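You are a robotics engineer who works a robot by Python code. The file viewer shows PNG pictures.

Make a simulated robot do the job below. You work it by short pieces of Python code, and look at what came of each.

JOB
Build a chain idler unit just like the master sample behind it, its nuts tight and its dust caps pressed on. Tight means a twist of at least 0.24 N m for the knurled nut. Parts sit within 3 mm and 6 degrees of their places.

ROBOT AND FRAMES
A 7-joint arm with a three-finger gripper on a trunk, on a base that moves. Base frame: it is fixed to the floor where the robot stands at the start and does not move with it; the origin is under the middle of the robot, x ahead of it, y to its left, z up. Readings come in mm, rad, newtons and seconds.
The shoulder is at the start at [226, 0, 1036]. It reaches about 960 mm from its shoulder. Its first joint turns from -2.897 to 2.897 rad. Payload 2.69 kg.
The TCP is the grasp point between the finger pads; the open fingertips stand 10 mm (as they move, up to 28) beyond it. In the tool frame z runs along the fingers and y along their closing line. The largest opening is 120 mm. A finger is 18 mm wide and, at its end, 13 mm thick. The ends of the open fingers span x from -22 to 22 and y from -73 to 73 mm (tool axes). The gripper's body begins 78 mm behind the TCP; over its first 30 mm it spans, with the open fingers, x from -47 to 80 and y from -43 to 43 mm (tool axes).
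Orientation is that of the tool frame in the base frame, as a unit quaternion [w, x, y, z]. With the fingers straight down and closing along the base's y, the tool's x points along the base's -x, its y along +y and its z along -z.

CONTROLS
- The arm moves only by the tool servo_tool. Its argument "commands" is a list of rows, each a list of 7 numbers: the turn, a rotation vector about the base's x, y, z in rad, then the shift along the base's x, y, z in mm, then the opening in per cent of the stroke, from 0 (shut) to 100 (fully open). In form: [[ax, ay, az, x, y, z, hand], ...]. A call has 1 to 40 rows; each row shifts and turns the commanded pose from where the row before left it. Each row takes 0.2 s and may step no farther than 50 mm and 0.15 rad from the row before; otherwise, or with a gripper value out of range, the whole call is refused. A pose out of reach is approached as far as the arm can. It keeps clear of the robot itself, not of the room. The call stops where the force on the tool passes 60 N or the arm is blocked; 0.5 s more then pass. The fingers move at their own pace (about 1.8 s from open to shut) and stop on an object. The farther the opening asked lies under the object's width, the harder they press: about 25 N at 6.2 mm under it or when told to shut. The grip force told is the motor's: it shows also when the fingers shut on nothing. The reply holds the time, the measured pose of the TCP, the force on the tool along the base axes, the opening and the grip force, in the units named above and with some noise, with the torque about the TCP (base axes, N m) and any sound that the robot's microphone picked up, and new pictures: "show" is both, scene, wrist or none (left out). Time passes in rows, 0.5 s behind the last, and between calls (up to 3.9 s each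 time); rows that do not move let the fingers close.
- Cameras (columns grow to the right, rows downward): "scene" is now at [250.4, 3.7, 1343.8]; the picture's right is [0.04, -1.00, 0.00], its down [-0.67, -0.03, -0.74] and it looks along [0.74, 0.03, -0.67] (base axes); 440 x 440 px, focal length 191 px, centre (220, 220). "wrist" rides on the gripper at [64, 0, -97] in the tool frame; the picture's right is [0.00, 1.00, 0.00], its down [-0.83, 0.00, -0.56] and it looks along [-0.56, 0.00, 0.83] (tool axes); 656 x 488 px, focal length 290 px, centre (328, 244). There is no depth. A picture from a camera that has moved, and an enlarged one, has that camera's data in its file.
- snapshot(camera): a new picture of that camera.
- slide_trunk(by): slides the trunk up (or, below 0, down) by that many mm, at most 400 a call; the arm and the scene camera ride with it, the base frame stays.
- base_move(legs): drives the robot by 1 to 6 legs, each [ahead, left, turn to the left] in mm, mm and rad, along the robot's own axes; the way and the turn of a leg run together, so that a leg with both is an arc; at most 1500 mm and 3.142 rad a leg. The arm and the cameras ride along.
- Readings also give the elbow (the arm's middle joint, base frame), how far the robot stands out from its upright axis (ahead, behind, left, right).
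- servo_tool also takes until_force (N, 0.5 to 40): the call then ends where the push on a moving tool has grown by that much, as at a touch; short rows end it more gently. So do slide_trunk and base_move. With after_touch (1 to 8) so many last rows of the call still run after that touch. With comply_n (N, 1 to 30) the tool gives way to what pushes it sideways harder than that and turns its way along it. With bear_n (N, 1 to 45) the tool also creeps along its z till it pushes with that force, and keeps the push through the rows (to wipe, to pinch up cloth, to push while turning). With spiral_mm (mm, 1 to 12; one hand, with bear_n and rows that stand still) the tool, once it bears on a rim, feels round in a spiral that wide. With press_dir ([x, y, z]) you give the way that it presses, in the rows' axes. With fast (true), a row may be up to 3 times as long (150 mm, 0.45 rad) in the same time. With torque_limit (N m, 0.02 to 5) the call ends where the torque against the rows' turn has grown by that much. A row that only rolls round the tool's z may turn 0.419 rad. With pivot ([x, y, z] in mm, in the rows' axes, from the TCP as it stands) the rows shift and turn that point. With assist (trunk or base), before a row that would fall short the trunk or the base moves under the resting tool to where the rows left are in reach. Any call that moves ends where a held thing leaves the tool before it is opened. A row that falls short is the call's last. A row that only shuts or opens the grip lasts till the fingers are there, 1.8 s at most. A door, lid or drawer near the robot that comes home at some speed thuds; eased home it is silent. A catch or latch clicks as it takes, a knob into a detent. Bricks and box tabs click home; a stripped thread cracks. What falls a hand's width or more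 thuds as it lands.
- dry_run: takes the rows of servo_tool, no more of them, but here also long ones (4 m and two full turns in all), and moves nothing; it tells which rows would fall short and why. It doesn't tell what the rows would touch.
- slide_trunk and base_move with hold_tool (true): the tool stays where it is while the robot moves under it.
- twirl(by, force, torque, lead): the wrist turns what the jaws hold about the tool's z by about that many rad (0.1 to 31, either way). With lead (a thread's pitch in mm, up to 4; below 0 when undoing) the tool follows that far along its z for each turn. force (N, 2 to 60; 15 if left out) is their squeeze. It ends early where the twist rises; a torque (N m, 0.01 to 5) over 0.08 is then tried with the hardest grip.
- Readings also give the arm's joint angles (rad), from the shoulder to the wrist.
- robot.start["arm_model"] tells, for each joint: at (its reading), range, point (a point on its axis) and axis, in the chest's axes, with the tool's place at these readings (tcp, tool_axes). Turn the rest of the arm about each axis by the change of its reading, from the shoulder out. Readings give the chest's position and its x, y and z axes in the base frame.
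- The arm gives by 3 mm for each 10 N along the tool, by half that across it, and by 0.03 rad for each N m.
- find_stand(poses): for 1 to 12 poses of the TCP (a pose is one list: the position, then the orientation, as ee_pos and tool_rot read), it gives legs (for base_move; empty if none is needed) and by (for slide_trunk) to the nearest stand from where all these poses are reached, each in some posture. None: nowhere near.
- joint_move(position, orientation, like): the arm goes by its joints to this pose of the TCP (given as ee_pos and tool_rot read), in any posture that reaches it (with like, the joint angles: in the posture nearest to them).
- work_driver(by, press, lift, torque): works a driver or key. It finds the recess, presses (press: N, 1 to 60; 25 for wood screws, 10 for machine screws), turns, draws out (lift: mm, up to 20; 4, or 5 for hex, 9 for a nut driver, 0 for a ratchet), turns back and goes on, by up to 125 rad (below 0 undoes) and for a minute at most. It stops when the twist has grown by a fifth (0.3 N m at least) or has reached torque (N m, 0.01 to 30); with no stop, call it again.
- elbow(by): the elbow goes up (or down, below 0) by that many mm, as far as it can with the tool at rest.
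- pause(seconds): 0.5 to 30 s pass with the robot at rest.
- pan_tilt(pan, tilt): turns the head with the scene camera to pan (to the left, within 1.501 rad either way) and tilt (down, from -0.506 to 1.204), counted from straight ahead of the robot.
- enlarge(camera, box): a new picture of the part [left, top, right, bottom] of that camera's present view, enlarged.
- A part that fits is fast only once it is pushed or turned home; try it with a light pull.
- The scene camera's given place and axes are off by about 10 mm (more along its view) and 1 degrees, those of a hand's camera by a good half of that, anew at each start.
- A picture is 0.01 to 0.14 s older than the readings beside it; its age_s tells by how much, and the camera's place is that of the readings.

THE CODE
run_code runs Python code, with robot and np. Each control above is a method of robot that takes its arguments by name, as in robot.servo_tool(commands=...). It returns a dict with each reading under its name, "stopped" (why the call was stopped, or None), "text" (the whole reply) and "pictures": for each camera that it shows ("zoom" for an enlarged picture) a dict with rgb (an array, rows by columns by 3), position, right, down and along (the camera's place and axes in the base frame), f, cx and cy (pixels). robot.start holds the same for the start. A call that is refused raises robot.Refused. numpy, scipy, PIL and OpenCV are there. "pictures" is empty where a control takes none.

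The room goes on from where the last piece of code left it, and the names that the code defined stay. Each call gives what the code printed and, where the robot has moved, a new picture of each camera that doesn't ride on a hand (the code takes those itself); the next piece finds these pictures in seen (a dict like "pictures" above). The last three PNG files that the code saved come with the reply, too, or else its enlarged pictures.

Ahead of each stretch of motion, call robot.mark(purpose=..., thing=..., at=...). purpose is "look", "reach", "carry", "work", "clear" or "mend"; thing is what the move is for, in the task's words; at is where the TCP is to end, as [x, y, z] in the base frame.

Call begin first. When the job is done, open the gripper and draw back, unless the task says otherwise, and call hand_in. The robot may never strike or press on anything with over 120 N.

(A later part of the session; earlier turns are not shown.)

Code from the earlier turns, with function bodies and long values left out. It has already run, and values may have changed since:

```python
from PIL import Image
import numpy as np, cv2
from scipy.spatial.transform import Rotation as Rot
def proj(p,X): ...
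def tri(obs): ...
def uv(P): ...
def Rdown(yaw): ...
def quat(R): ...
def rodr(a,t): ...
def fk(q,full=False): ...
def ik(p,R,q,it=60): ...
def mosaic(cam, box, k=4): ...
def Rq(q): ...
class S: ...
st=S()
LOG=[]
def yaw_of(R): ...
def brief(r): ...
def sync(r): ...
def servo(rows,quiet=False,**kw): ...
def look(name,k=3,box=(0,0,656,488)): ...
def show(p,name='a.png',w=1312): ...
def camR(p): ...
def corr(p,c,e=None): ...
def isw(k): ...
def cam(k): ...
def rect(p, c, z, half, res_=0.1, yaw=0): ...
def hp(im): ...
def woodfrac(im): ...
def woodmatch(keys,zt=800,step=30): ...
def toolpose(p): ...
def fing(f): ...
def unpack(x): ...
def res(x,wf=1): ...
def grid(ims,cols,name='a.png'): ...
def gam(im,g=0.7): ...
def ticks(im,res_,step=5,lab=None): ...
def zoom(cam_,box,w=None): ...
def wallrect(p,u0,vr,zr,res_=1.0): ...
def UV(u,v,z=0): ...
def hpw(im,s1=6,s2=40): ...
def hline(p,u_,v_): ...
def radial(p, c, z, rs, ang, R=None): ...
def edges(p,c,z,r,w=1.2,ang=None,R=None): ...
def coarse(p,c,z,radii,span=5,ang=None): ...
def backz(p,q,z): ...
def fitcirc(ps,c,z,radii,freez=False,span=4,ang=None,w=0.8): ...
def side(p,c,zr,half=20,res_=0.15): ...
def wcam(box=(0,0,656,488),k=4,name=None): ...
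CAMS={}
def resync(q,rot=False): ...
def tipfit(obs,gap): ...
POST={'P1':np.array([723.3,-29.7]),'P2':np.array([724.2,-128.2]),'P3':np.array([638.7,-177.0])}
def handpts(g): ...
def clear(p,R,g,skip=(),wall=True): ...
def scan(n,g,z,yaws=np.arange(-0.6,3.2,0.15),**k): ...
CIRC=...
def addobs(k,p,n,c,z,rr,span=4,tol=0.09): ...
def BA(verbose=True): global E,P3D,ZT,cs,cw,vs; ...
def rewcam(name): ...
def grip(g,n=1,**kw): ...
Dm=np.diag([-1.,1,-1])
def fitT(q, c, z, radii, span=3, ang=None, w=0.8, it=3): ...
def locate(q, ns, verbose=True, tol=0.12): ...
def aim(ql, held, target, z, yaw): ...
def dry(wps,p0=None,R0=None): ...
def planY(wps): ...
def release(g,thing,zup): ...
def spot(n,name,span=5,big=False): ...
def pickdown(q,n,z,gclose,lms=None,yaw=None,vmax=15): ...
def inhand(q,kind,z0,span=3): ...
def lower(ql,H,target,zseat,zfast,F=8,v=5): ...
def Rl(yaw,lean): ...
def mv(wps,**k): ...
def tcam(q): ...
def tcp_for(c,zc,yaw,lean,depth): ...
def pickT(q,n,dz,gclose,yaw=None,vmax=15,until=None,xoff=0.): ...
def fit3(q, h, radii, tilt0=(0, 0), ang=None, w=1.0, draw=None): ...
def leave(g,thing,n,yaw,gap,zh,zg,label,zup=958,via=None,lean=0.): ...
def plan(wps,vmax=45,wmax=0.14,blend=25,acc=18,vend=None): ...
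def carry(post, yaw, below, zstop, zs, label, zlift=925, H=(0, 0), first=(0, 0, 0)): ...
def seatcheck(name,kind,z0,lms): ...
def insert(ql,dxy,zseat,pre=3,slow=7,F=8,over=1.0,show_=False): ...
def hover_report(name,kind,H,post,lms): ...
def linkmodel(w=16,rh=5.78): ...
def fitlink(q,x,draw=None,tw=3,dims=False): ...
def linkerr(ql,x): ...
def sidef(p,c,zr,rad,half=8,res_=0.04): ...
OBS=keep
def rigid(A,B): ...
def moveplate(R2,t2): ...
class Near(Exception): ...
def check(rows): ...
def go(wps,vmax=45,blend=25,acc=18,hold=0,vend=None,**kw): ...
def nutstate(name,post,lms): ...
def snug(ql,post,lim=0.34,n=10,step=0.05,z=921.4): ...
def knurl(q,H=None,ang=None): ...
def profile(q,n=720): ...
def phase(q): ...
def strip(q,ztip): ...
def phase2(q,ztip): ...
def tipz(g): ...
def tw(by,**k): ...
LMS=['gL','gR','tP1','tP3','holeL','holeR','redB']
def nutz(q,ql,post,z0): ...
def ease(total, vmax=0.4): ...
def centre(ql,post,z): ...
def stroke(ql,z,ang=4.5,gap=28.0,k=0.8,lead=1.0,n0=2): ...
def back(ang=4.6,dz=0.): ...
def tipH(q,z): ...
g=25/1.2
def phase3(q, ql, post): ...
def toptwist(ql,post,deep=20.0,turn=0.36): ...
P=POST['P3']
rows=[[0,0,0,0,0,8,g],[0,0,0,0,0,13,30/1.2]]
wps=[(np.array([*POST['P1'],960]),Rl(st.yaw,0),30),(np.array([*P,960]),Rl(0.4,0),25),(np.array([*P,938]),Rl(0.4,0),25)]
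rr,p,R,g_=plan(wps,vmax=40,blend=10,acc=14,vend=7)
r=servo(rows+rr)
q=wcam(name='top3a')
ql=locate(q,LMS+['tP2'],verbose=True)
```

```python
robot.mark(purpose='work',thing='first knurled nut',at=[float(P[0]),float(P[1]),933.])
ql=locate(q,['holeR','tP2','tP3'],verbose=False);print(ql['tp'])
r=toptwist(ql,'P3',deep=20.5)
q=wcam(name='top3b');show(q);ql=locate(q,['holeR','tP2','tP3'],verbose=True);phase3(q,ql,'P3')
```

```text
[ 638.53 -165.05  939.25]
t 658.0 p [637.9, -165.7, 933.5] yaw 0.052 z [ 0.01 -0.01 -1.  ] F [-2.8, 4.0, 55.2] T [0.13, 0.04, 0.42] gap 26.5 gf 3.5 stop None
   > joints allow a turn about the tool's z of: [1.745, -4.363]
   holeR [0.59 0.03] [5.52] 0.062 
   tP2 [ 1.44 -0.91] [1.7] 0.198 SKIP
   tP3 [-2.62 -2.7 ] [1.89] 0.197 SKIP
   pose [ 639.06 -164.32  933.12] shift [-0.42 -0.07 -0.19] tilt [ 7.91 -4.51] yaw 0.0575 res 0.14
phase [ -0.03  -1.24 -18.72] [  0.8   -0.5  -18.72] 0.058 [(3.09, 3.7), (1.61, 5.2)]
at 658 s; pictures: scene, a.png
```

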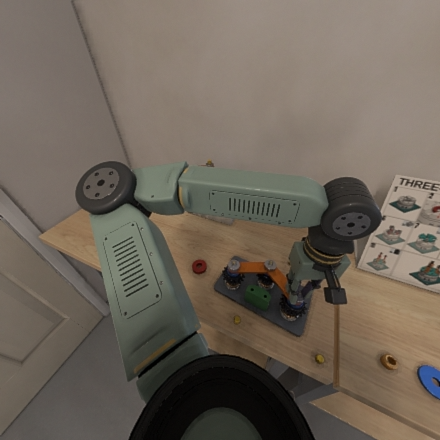

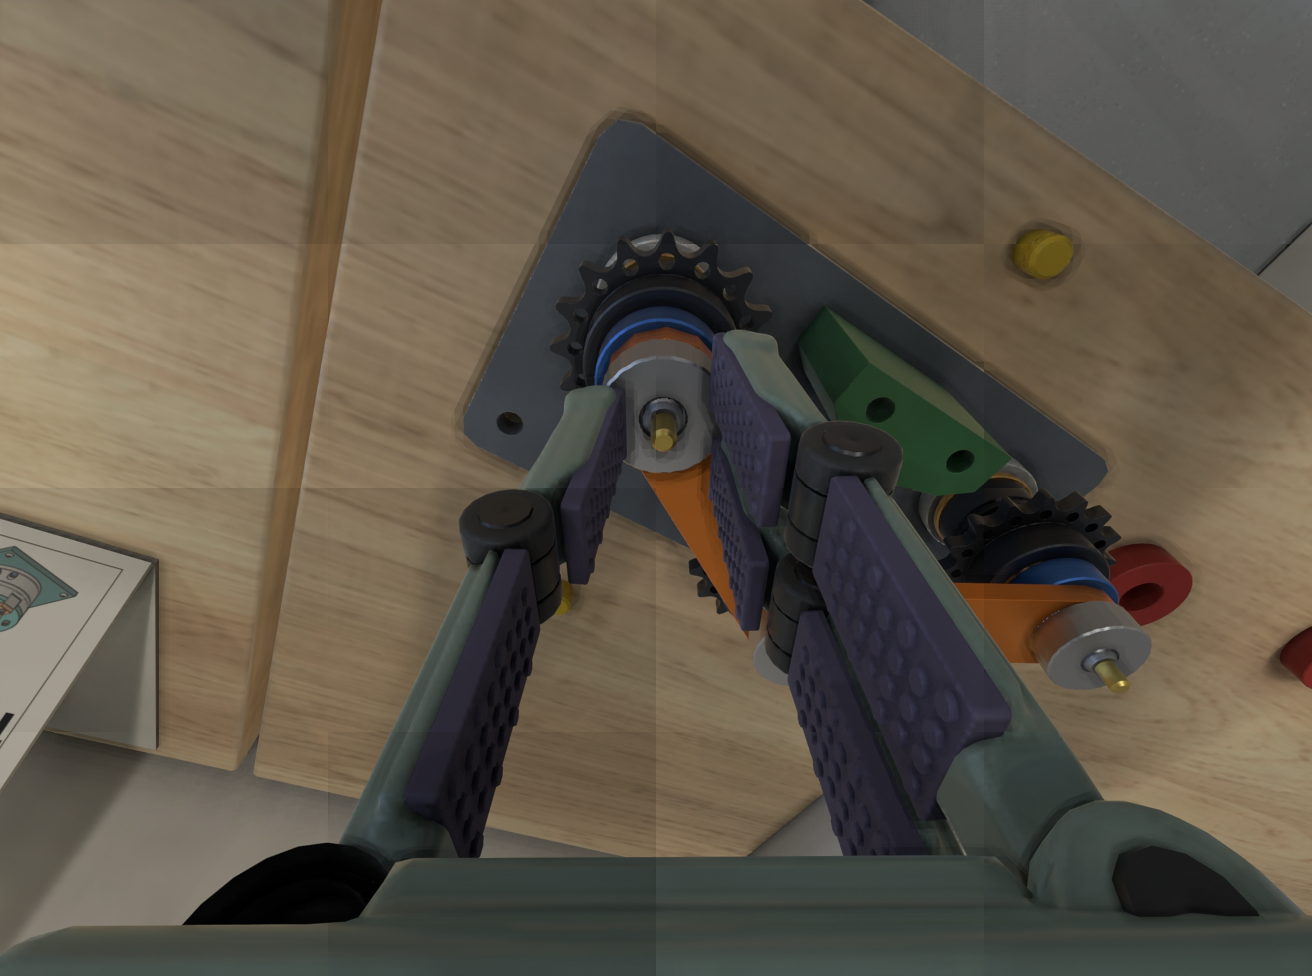

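```python
robot.mark(purpose='clear',thing='first knurled nut',at=[float(P[0]),float(P[1]),960.])
r=servo([[0,0,0,0,0,8,g],[0,0,0,0,0,14,30/1.2],[0,0,0,0,0,16,32/1.2],[0,0,0,0,0,10,32/1.2]])
assert r['ee_pos'][2]>953
c=OBS['cap3'];robot.mark(purpose='reach',thing='first dust cap',at=[float(c[0]),float(c[1]),830.])
r=robot.base_move(legs=[[-85,0,0]]);st.last=r;LOG.append(r);brief(r);print(r['robot x, y, heading'],r['joint angles'])
sync(r);st.yaw=yaw_of(st.R);st.g=32;st.skip=()
q=wcam(name='cb');show(q);ql=locate(q,['holeR','tP3','tP2','tP1','gL','gR','cap1','cap3'],tol=0.15)
dry([([c[0],c[1],900],st.yaw),([c[0],c[1],829],st.yaw)])
scan('cap3',32,830,yaws=np.arange(-1.0,1.6,0.4));scan('cap1',32,830,yaws=np.arange(-1.0,3.2,0.4));scan('cap2',32,830,yaws=np.arange(-1.0,3.2,0.4))
```

```text
t 659.3 p [638.1, -166.0, 960.4] yaw 0.038 z [-0. -0. -1.] F [-0.9, -0.3, 0.6] T [-0.01, 0.0, 0.04] gap 31.6 gf 0.1 stop None
   > joints allow a turn about the tool's z of: [1.745, -4.363]
t 660.6 p [552.0, -167.8, 960.2] yaw 0.038 z [-0. -0. -1.] F [-0.8, 0.6, -0.8] T [0.02, -0.03, -0.02] gap 31.6 gf 0.0 stop None
[82.9, 0.3, 0.004] [-0.681, 1.869, 1.148, 2.374, 1.061, 1.628, 1.335]
   holeR [2.97 2.01] [5.18] 0.252 SKIP
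   tP3 [-0.51  0.38] [1.99] 0.034 
   tP2 [-2.72 -1.37] [1.99] 0.158 SKIP
   tP1 [ 1.91 -2.42] [2.07] 0.185 SKIP
   gL [0.91 1.06] [4.43] 0.232 SKIP
   gR [ 2.04 -2.7 ] [4.31] 0.139 
   cap1 [-1.37  0.25] [7.12] 0.082 SKIP
   cap3 [-0.46  0.21] [6.62] 0.117 
   pose [ 552.67 -166.34  960.19] shift [ 0.24 -0.19  0.14] tilt [-2.07 -3.04] yaw 0.0415 res 14.31
every row is in reach
cap3 [(-1.0, 34.4, 'sprP3'), (-0.6, 30.3, 'sprP3'), (-0.2, 35.1, 'nutP3'), (0.2, 47.7, 'nutP3'), (0.6, 49.6, 'nutP3'), (1.0, 36.8, 'nutP3'), (1.4, 37.6, 'nutP3')]
cap1 [(-1.0, 22.5, 'sprP1'), (-0.6, 26.5, 'nutP1'), (-0.2, 31.3, 'green2'), (0.2, 17.6, 'green1'), (0.6, 9.6, 'green0'), (1.0, 8.8, 'green0'), (1.4, 11.4, 'green0'), (1.8, 25.1, 'green0'), (2.2, 30.3, 'sprP1'), (2.6, 21.7, 'link2P1'), (3.0, 8.8, 'nutP1')]
cap2 [(-1.0, 24.4, 'nutP2'), (-0.6, 23.1, 'nutP2'), (-0.2, 38.5, 'link0P3'), (0.2, 38.3, 'sprP2'), (0.6, 43.0, 'sprP2'), (1.0, 39.2, 'sprP2'), (1.4, 40.9, 'sprP2'), (1.8, 47.8, 'nutP2'), (2.2, 59.1, 'nutP2'), (2.6, 52.2, 'nutP2'), (3.0, 42.7, 'nutP2')]
at 661 s; pictures: scene, a.png
```

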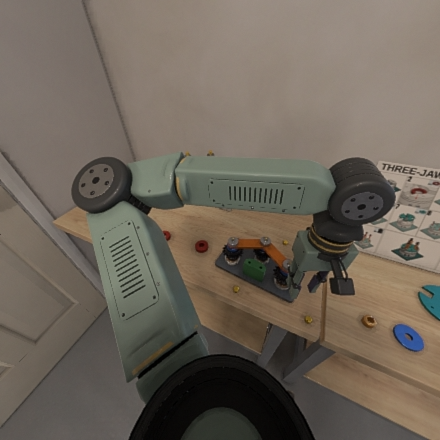

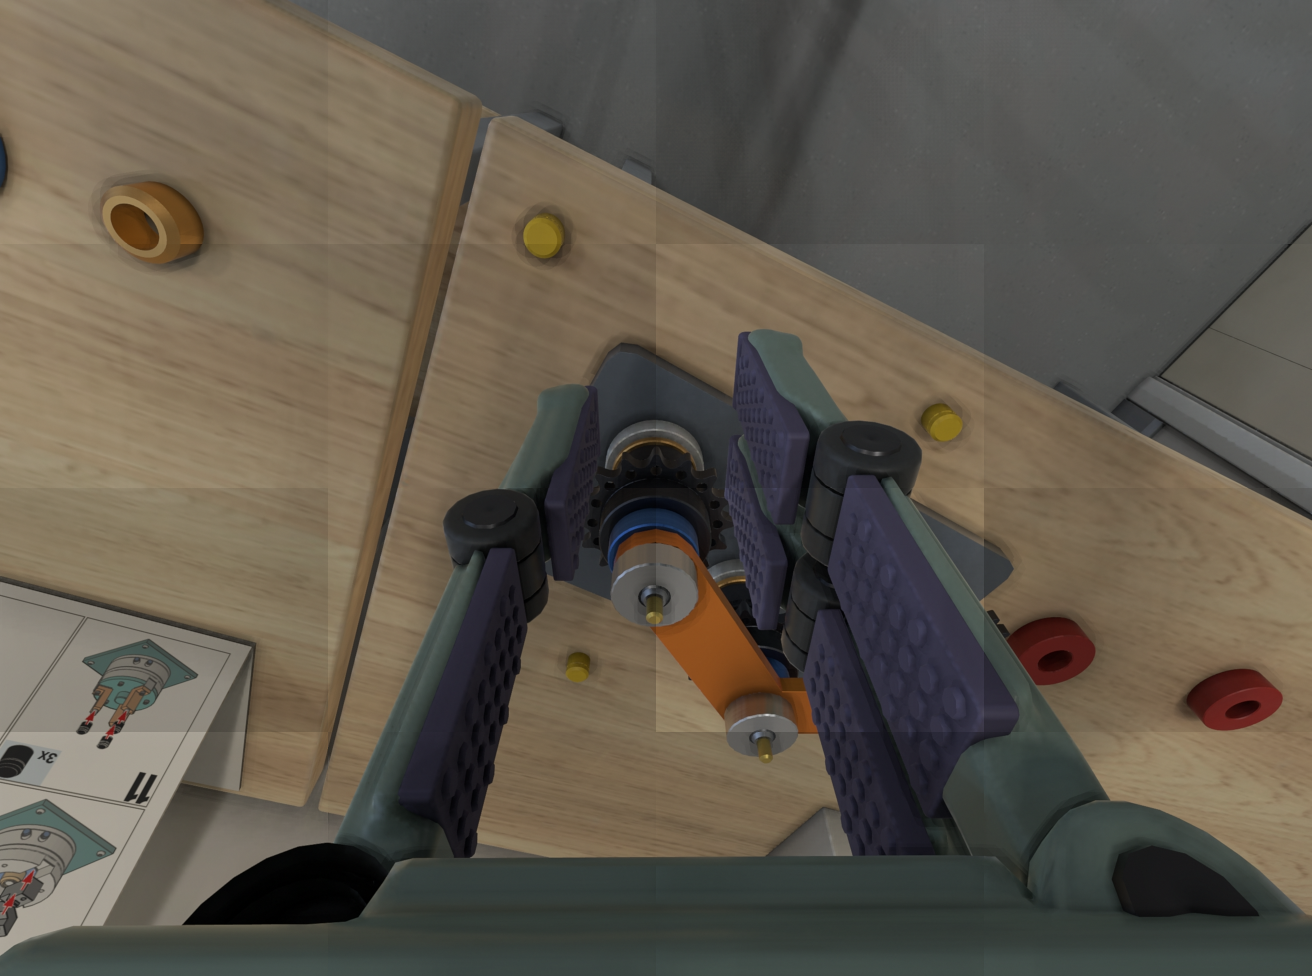

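```python
st.p=np.array([552.6,-166.6,960.2])
r=mv([([c[0],c[1],905],-0.1,30),([c[0],c[1],856],-0.1,30)],blend=25)
q=wcam(name='cap3_h');show(q)
for rr_ in ((6.7,),(7.5,)):
    print(fitcirc([q],c[:2],811.4,rr_,span=4))
u_=proj(q,np.array([c[0],c[1],806.])).astype(int)
Image.fromarray(gam(q['rgb'])[u_[1]-130:u_[1]+130,u_[0]-130:u_[0]+130]).resize((1040,1040),Image.LANCZOS).save('b.png')
```

```text
least clearance (16.0, 'cap3', array([ 537., -215.,  856.]))
t 662.3 p [535.4, -214.4, 858.4] yaw -0.098 z [-0. -0. -1.] F [0.5, 0.7, -0.9] T [-0.02, -0.03, 0.0] gap 30.8 gf 0.0 stop None
   > joints allow a turn about the tool's z of: [1.745, -4.363]
   err [-1.11  0.12  2.4 ] q [-0.482, 1.799, 1.463, 2.429, 1.339, 1.464, 1.297] elbow [634.2, 129.1, 1125.0]
(array([ 536.14, -213.34,  811.4 ]), array([6.59]), 0.11708458408347511)
(array([ 535.39, -213.99,  811.4 ]), array([7.44]), 0.020812816776640375)
at 662 s; pictures: scene, a.png, b.png
```

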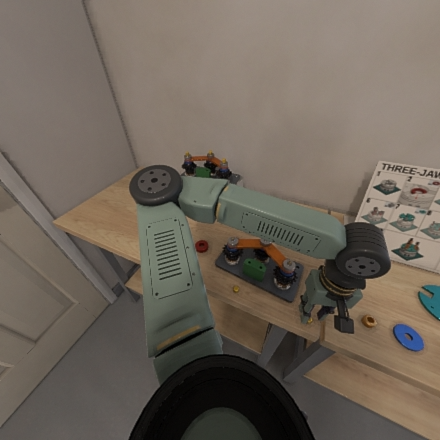

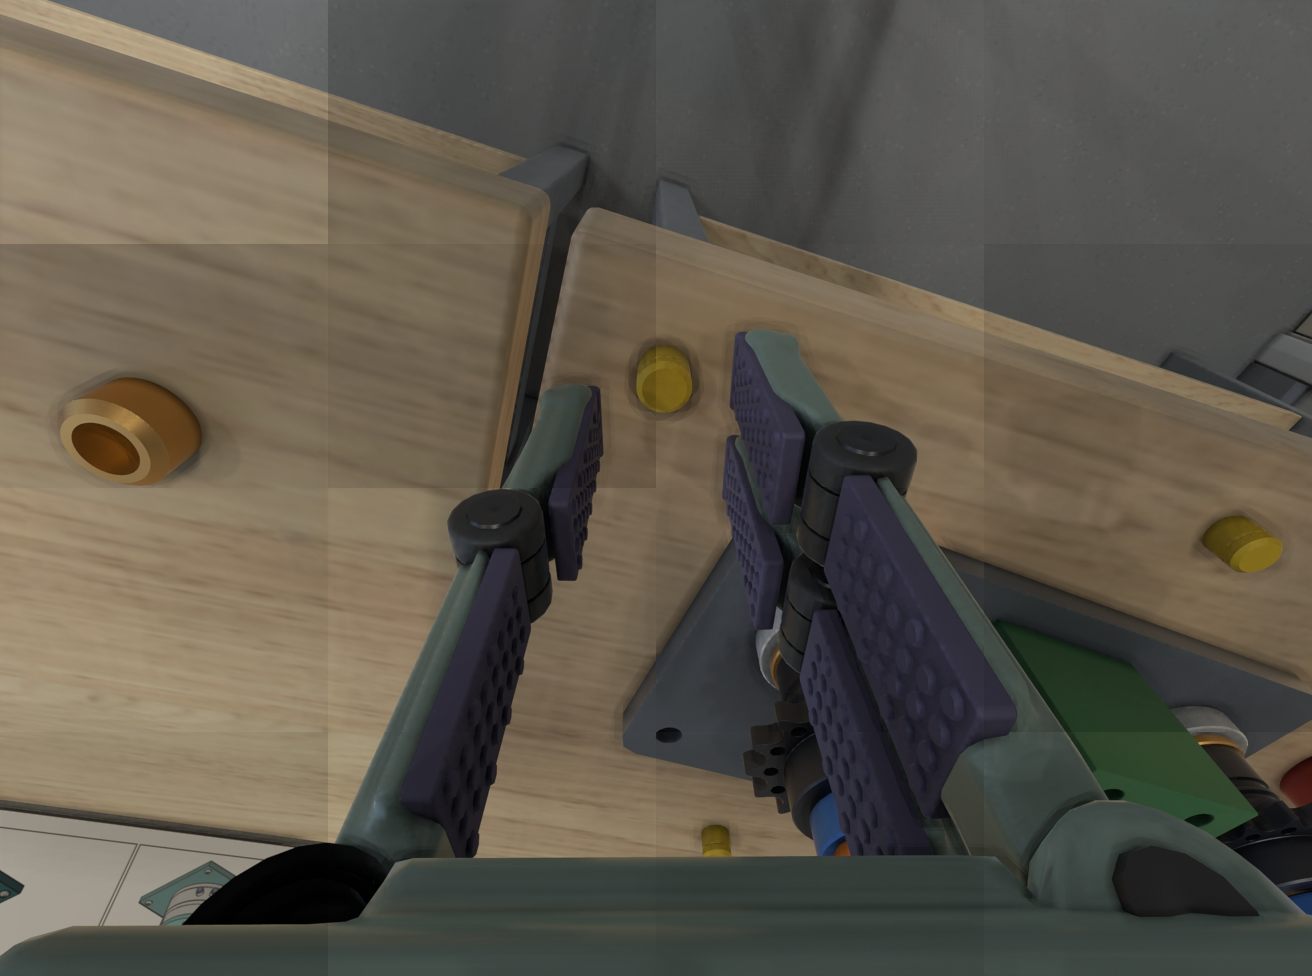

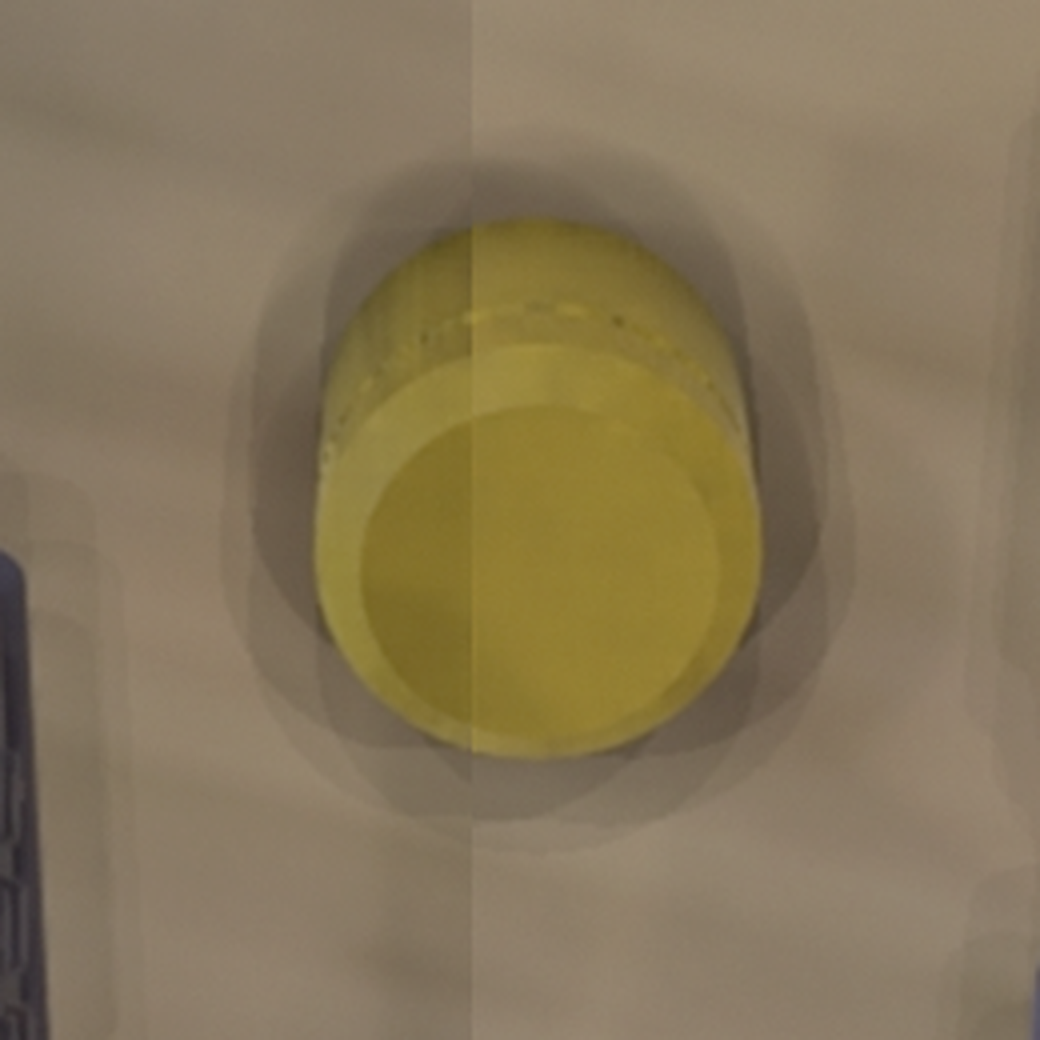

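```python
CIRC['cap']=(810.0,(7.5,))
st.skip=('cap3',);st.yaw=yaw_of(q['tR'])
c3,r=pickT(q,'cap3',19.8,8,yaw=-0.1,vmax=8,until=6)
st.skip=()
q=wcam(name='cap3_g');show(q)
def capfit(q,z0=-19.8,name='b.png'):
    t=tcam(q);P,r_,e=fitT(q,(0,0.7),z0,(7.5,),span=2.0,w=0.5)
    c0,r0,e0=fitcirc([t],P[:2],z0,(7.5,),span=1.5,w=0.5);c1,r1,e1=fitcirc([t],c0[:2],z0+1.5,(6.0,),span=0.6,w=0.4)
    print('cap by size',P,round(e,3),'| at z0',c0,r0,round(e0,3),'top face',c1,r1,round(e1,3))
    im=gam(q['rgb']).copy();a=np.linspace(0,2*np.pi,48)
    for zz,rr_ in ((z0,7.5),(z0+1.5,6.0),(z0-12.6,7.5)):
        for u_ in proj(t,np.c_[c0[0]+rr_*np.cos(a),c0[1]+rr_*np.sin(a),0*a+zz]): im[int(u_[1]),int(u_[0])]=(255,0,0)
    u_=proj(t,np.array([0,0,z0-6.])).astype(int)
    Image.fromarray(im[u_[1]-170:u_[1]+150,u_[0]-160:u_[0]+160]).resize((1120,1120),Image.LANCZOS).save(name)
    return P,c0
Ps,Hc=capfit(q)
```

```text
hand [ 535.53 -213.6   858.1 ] z by size 858.21 part [ 535.77 -213.61  810.  ] rel [  0.24  -0.02 -48.1 ] 0.001
   least clearance (37.7, 'nutP3', array([ 536., -214.,  830.]))
t 663.8 p [536.7, -215.9, 829.2] yaw -0.106 z [ 0.  0. -1.] F [0.9, 0.1, 0.4] T [0.0, 0.0, -0.01] gap 30.8 gf 0.1 stop None
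   > joints allow a turn about the tool's z of: [1.745, -4.363]
   err [ 0.93 -2.29 -0.6 ] q [-0.463, 1.773, 1.552, 2.436, 1.422, 1.431, 1.285] elbow [641.6, 126.8, 1110.7]
t 664.7 p [536.6, -215.9, 829.4] yaw -0.106 z [ 0.  0. -1.] F [0.3, -0.8, 0.5] T [-0.01, -0.03, -0.01] gap 13.6 gf 20.2 stop None
   > mean force: [0.03, 0.02, -0.07]
   > joints allow a turn about the tool's z of: [1.745, -4.363]
cap by size [  1.04   0.58 -19.83] 0.052 | at z0 [  1.03   0.58 -19.8 ] [7.51] 0.061 top face [  1.04   0.56 -18.3 ] [6.02] 0.042
at 665 s; pictures: scene, a.png, b.png
```

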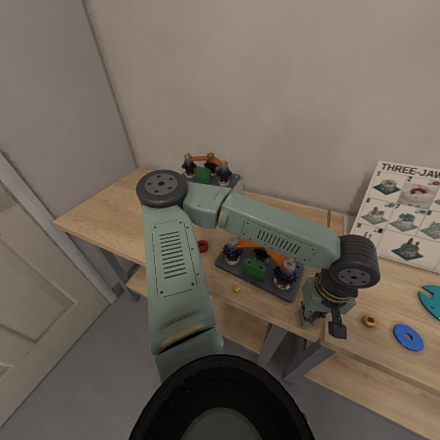

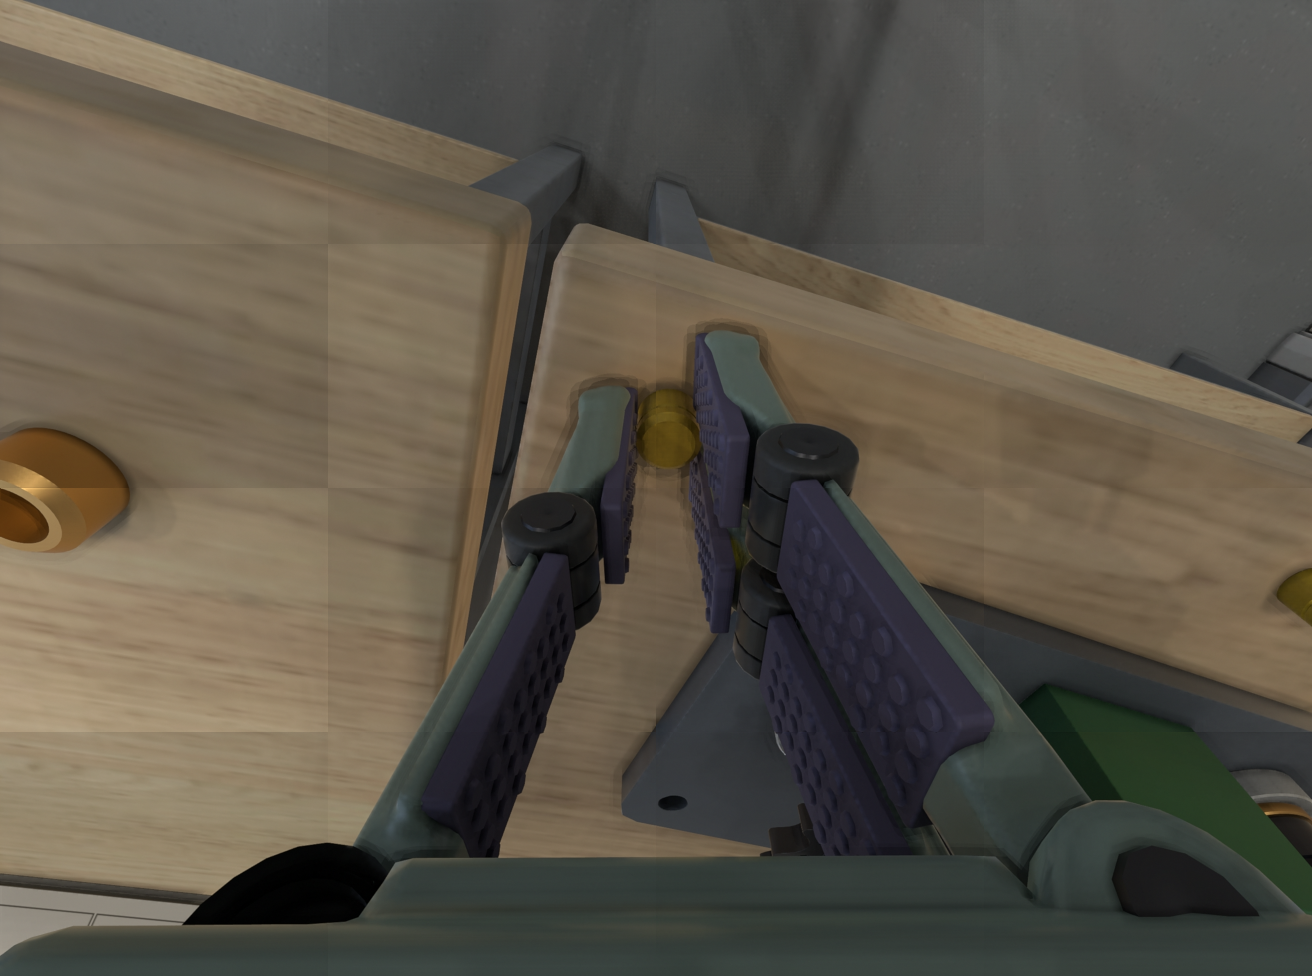

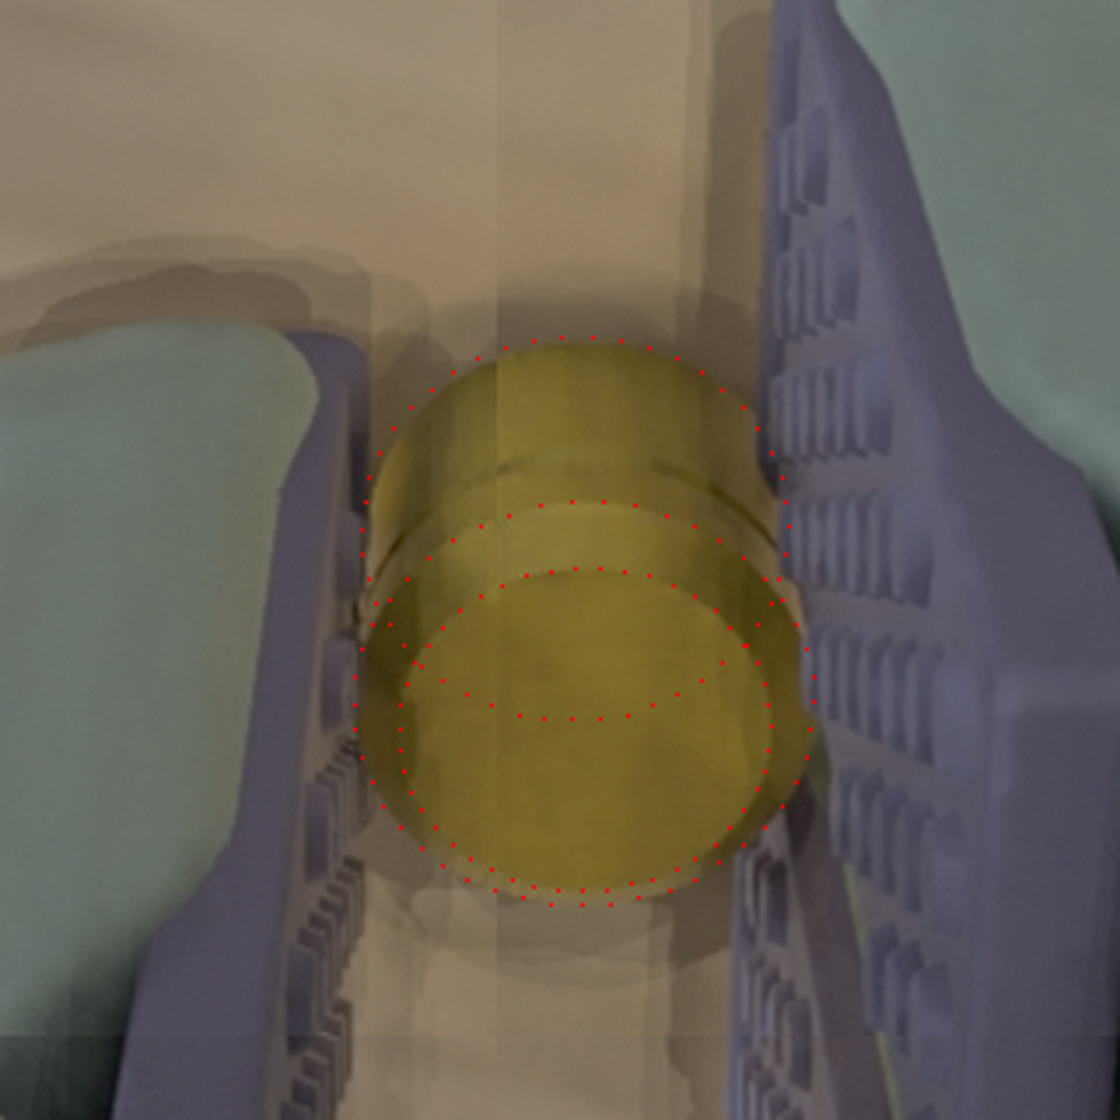

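```python
st.p=np.array([536.3,-214.6,829.8]);st.R=q['tR'].copy();st.yaw=yaw_of(st.R)
st.skip=('P3',)
def carrycap(post,yaw,H,label,below=32.3,stop=4.0):
    P=POST[post]-Rot.from_euler('z',yaw).apply([H[0],H[1],0])[:2];x,y=st.p[:2];zh=930+below
    robot.mark(purpose='carry',thing=label,at=[float(P[0]),float(P[1]),905.0+below])
    d=P-[x,y];L=np.linalg.norm(d);m=np.array([x,y])+d*min(0.35,40/L)
    return mv([([x,y,915],None,None),([m[0],m[1],zh+2],st.yaw*0.6+yaw*0.4,None),([P[0],P[1],zh+2],yaw,None),([P[0],P[1],914.4+stop+below],yaw,None)],vmax=40,blend=15,acc=15,vend=8)
r=carrycap('P3',-0.35,Hc,'first dust cap',stop=5)
q=wcam(name='cap3_p');show(q);Ps,Hc=capfit(q)
ql=locate(q,['holeR','tP2','tP1','gL','gR','holeL'])
print('cap',ql['tp']+ql['tR']@Dm.T@np.r_[Hc[:2],-32.3],POST['P3'])
```

```text
least clearance (19.8, 'nutP3', array([ 638., -166.,  952.]))
t 667.1 p [637.0, -165.9, 950.0] yaw -0.350 z [ 0.  0. -1.] F [0.3, -0.2, 0.1] T [0.01, 0.0, 0.02] gap 13.6 gf 20.1 stop None
   > joints allow a turn about the tool's z of: [1.047, -5.061]
   err [-1.09 -0.07 -1.7 ] q [-0.651, 1.763, 1.232, 2.178, 1.22, 1.728, 1.908] elbow [609.3, 189.3, 1116.5]
cap by size [  1.09   0.64 -19.89] 0.051 | at z0 [  1.04   0.64 -19.8 ] [7.49] 0.047 top face [  1.09   0.59 -18.3 ] [6.01] 0.038
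   holeR [-0.86 -1.65] [5.24] 0.252 SKIP
   tP2 [-2.41 -2.7 ] [2.1] 0.131 SKIP
   tP1 [-2.11 -3.09] [1.97] 0.243 SKIP
   gL [-0.   -0.77] [4.43] 0.037 
   gR [-0.05 -0.79] [4.46] 0.041 
   holeL [-2.13  2.89] [5.29] 0.325 SKIP
   pose [ 637.42 -165.57  951.15] shift [-0.01  0.72  0.08] tilt [ 3.52 -2.06] yaw -0.3471 res 0.19
cap [ 638.72 -165.39  918.85] [ 639.25 -165.64]
at 667 s; pictures: scene, a.png, b.png
```

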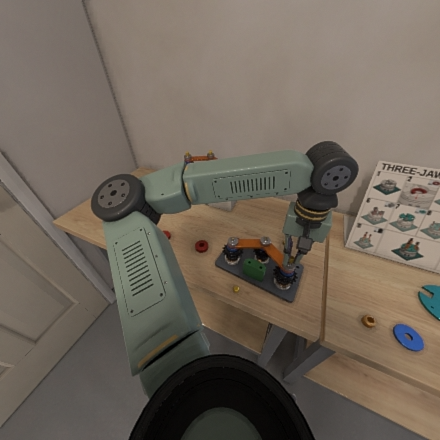

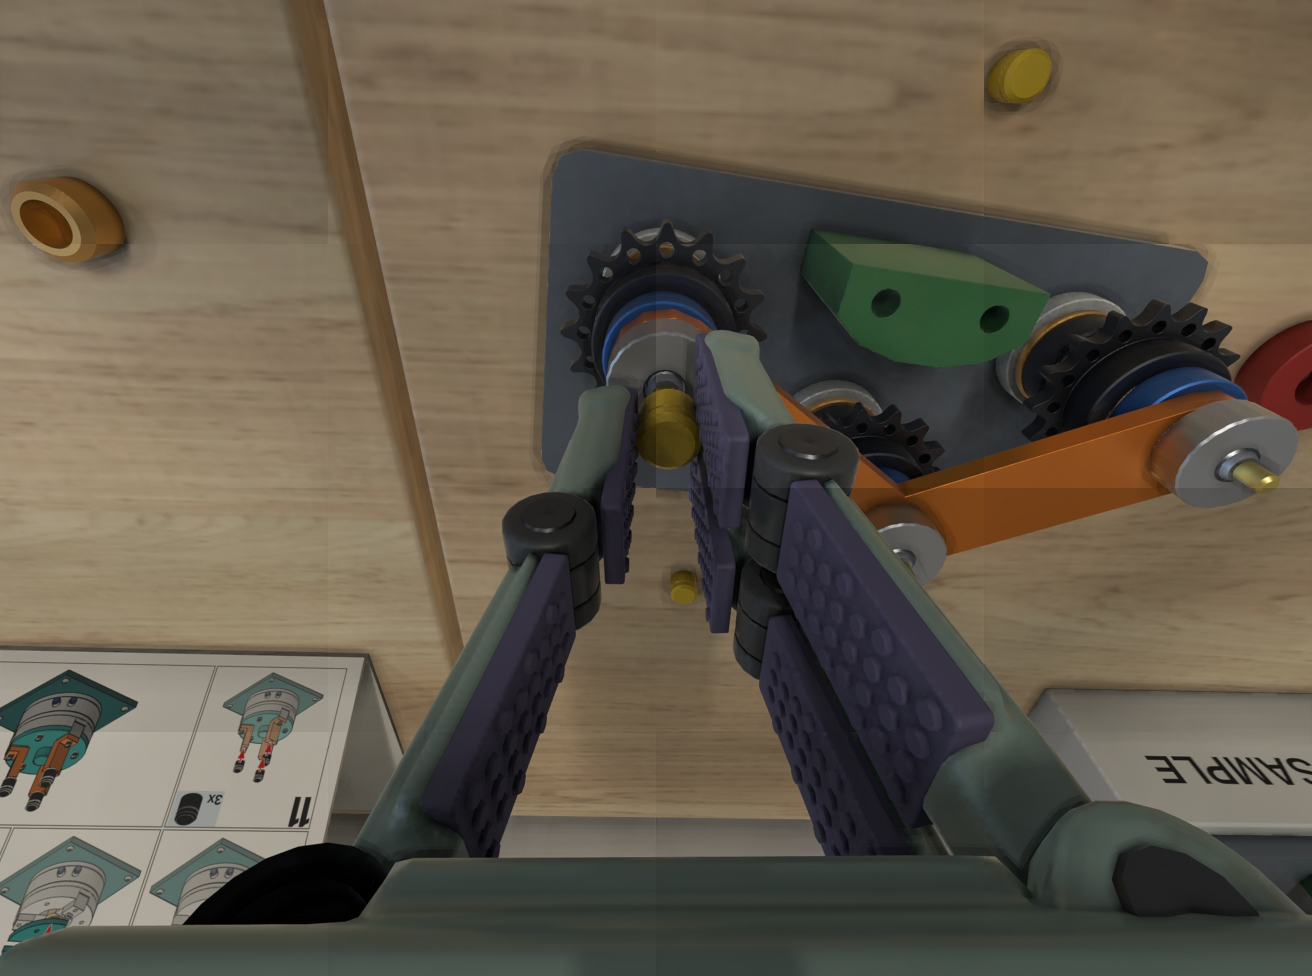

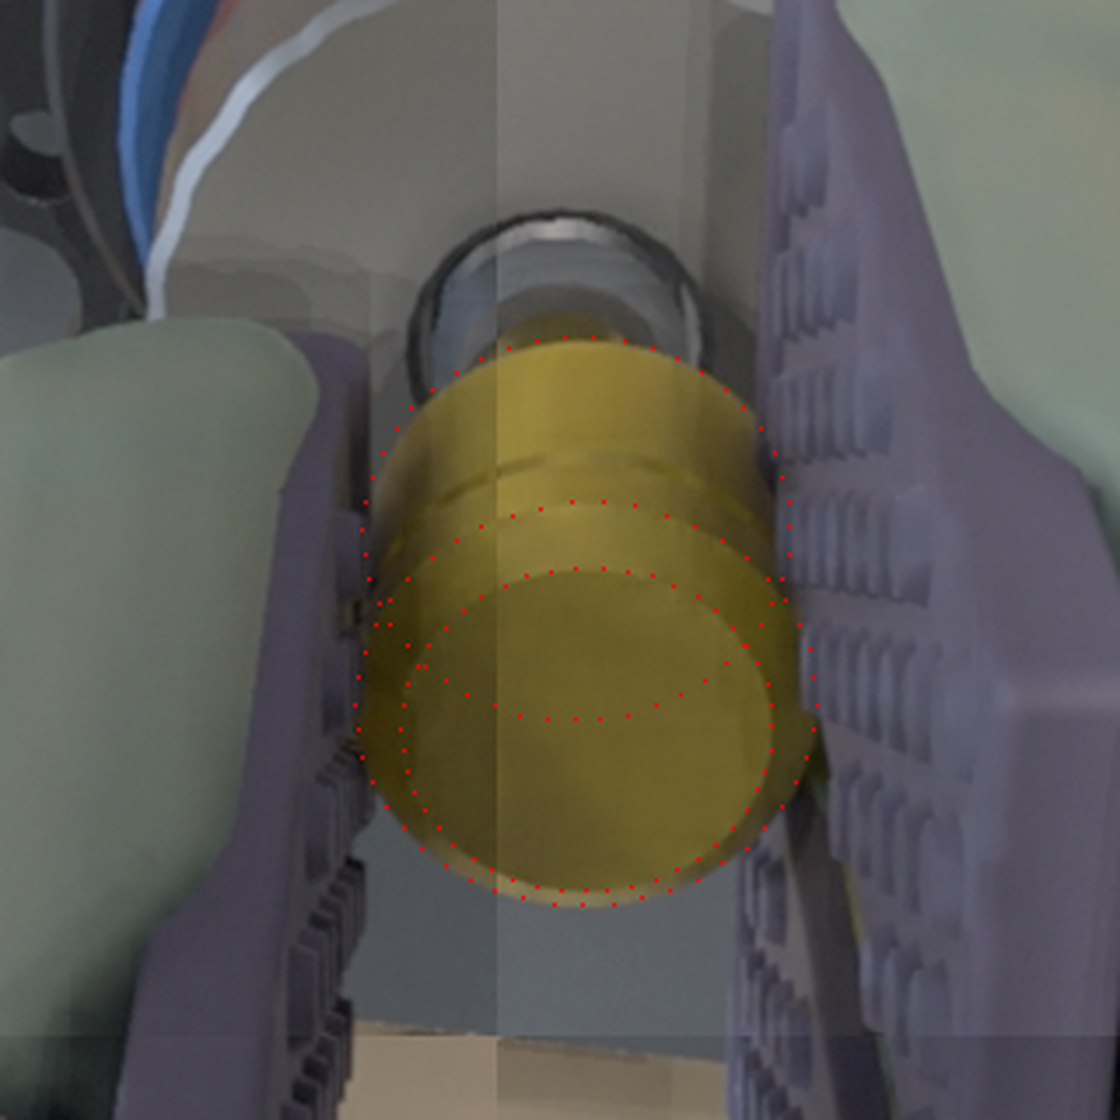

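```python
def borecheck(q,ql,post):
    h=Dm@ql['tR'].T@(np.r_[POST[post],903.0]-ql['tp'])
    c_,r_,e=fitcirc([tcam(q)],h[:2],h[2],(5.9,),span=0,ang=np.linspace(np.pi-1.5,np.pi+1.5,80),w=0.5)
    print('nut bore: expected',h,'seen',c_,r_,round(e,3));return c_
cb=borecheck(q,ql,'P3')
d=POST['P3']-(ql['tp']+ql['tR']@Dm.T@np.r_[Hc[:2],-32.3])[:2];print(d)
robot.mark(purpose='work',thing='first dust cap',at=[638.0,-165.8,937.])
rows=[[0,0,0,float(d[0]),float(d[1]),-1.5,0]]+[[0,0,0,0,0,-1.6,0]]*10;st.g=0
r=servo(rows,until_force=10)
q=wcam(name='cap3_s');show(q);Ps,Hc2=capfit(q)
ql=locate(q,['tP1','gL','gR'])
print('cap bottom',ql['tp']+ql['tR']@Dm.T@(Ps-[0,0,12.5]),POST['P3'])
```

```text
nut bore: expected [  1.56   0.59 -48.15] seen [  2.17   0.56 -48.15] [6.36] 0.108
[ 0.53 -0.25]
t 670.2 p [638.0, -167.9, 937.6] yaw -0.350 z [ 0. -0. -1.] F [-2.0, -1.4, 0.8] T [-0.08, 0.06, 0.0] gap 13.6 gf 20.0 stop stopped in row 11: the force on the tool changed by as much as was asked; the commanded pose now lies on the row's line, as far along as the tool got
   > joints allow a turn about the tool's z of: [1.047, -5.061]
   > heard: snap
   > stopped in row 11: the force on the tool changed by as much as was asked; the commanded pose now lies on the row's line, as far along as the tool got
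cap by size [  1.08   0.64 -19.84] 0.05 | at z0 [  1.06   0.65 -19.8 ] [7.49] 0.061 top face [  1.09   0.61 -18.3 ] [6.02] 0.046
   gL [-1.32 -0.83] [4.44] 0.039 
   gR [-1.33 -0.87] [4.45] 0.04 
   pose [ 637.96 -166.38  937.47] shift [1.14 0.72 0.27] tilt [ 0.12 -4.26] yaw -0.3456 res 0.42
cap bottom [ 639.19 -166.28  905.13] [ 639.25 -165.64]
at 670 s; pictures: scene, a.png, b.png
```

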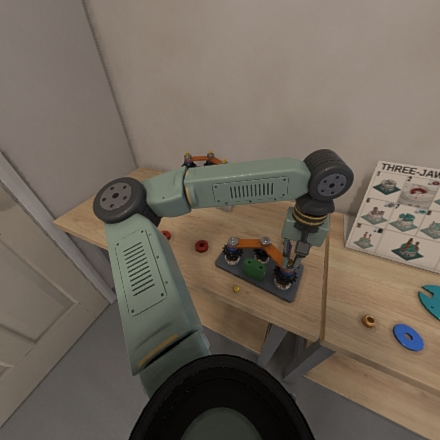

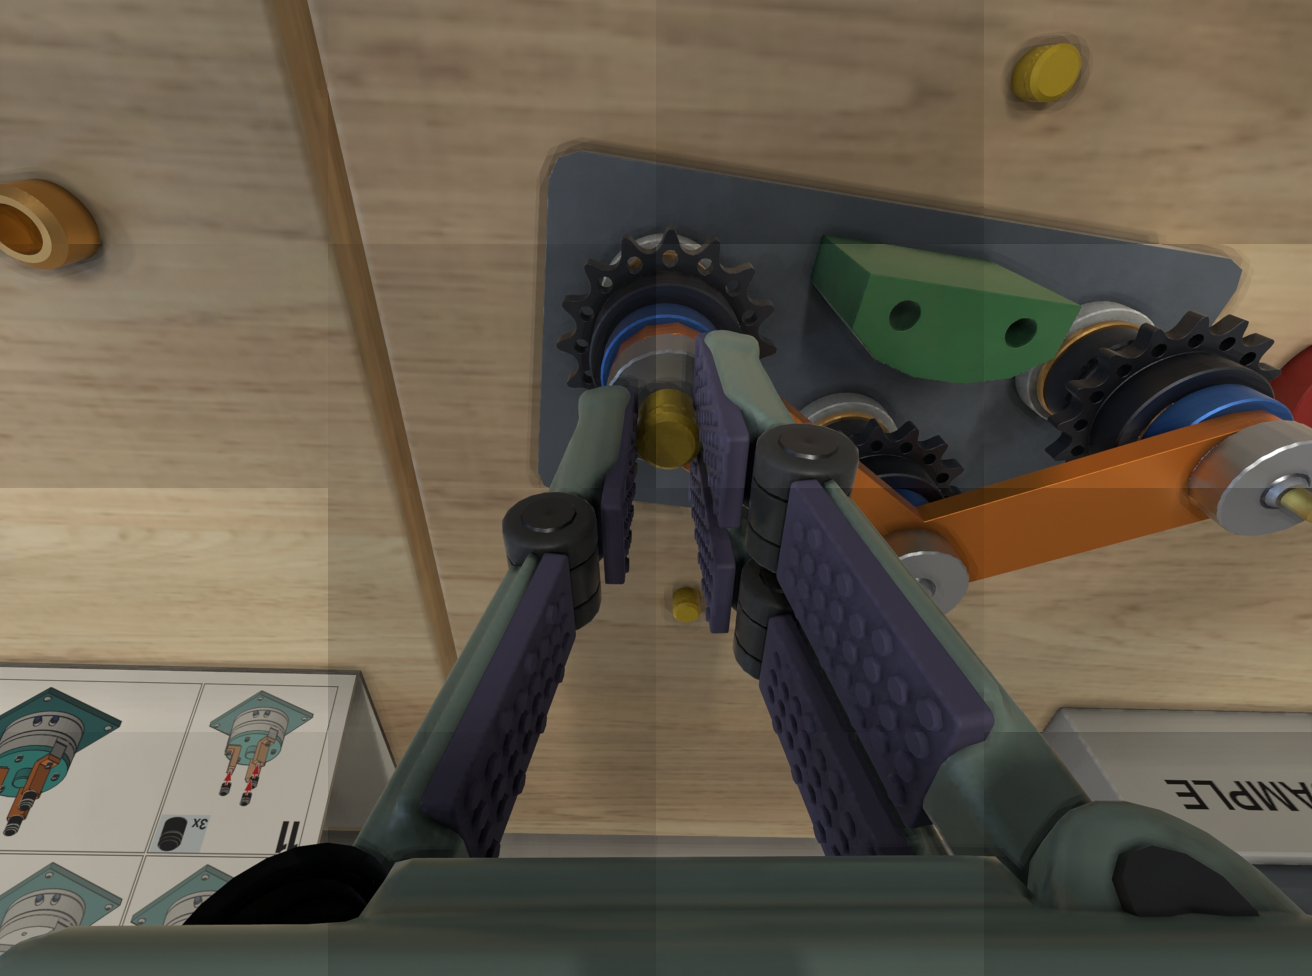

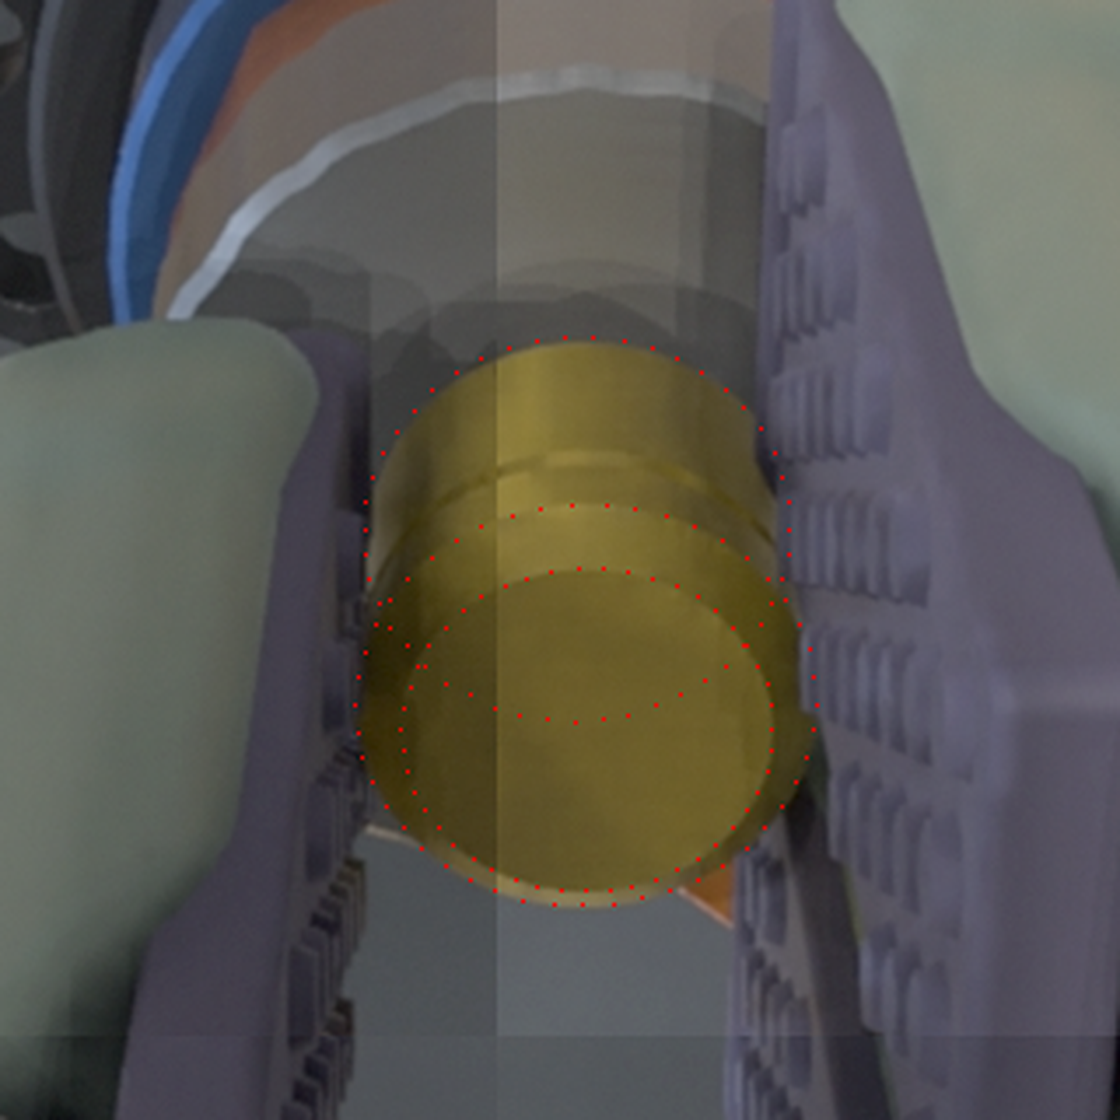

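```python
print(list(CAMS))
z=zoom('scene',[175,140,240,205]);show(gam(z['rgb']),'a.png',1000)
best=[]
for k,q_ in CAMS.items():
    for m in ('mR','mM','mL'):
        Pm=np.array([*OBS[m][:2],1000.]);d_=Pm-q_['position'];u_=proj(q_,Pm)
        if d_@q_['along']>0 and 60<u_[0]<q_['rgb'].shape[1]-60 and 60<u_[1]<q_['rgb'].shape[0]*0.86: best.append((round(float(np.linalg.norm(d_))),k,m,u_.round(0)))
print(sorted(best,key=lambda t:t[0])[:12])
```

```text
['a1', 'a2', 'g1', 'h1', 's1', 'a3', 'g2', 'h2', 's2', 'a4', 'g3', 'h3', 's3', 'a5', 'g5', 'h5', 's5', 'a6', 'g6', 'h6', 's6', 's6b', 's6c', 'a7', 'g7', 'h7', 's7', 'a8', 'g8', 'h8', 's8', 'a9', 'g9', 'h9', 's9', 'a10', 'g10', 'h10', 's10', 'a11', 'g11', 'h11', 's11', 'a12', 'g12', 'h12', 's12', 'a13', 'g13', 'h13', 's13', 'a14', 'g14', 'h14', 's14', 'a15', 'g15', 'h15', 's15', 'a16', 'g16', 'h16', 'h16b', 's16', 's16b', 't16a', 't16b', 't16c', 'k1', 'k2', 'k3', 't16d', 'k4', 'k5', 'p16', 'k6', 'k7', 'nutA_h', 'nutA_g', 'nutA_p', 'nutA_p2', 'nutA_p3', 'nutA_t1', 'nutA_t1b', 'nutA_t2', 'nutA_t2b', 'nutA_t3', 'nutA_t3b', 'nutA_t4', 'nutA_t5', 'nutA_t6', 'nutA_t7', 'nutC_h', 'nutC_g', 'nutC_p', 'nutC_p3', 'nutC_t1', 'nutC_t2', 'nutC_t3', 'nutC_t4', 'nutC_t5', 'nutC_t60', 'nutC_t61', 'nutC_t7', 'nutC_t7b', 'nutC_t8', 'top2a', 'top2b', 'top2c', 'top2d', 'top1a', 'top1b', 'top3a', 'top3b', 'cb', 'cap3_h', 'cap3_g', 'cap3_p', 'cap3_s']
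[]
at 670 s; pictures: a.png
```

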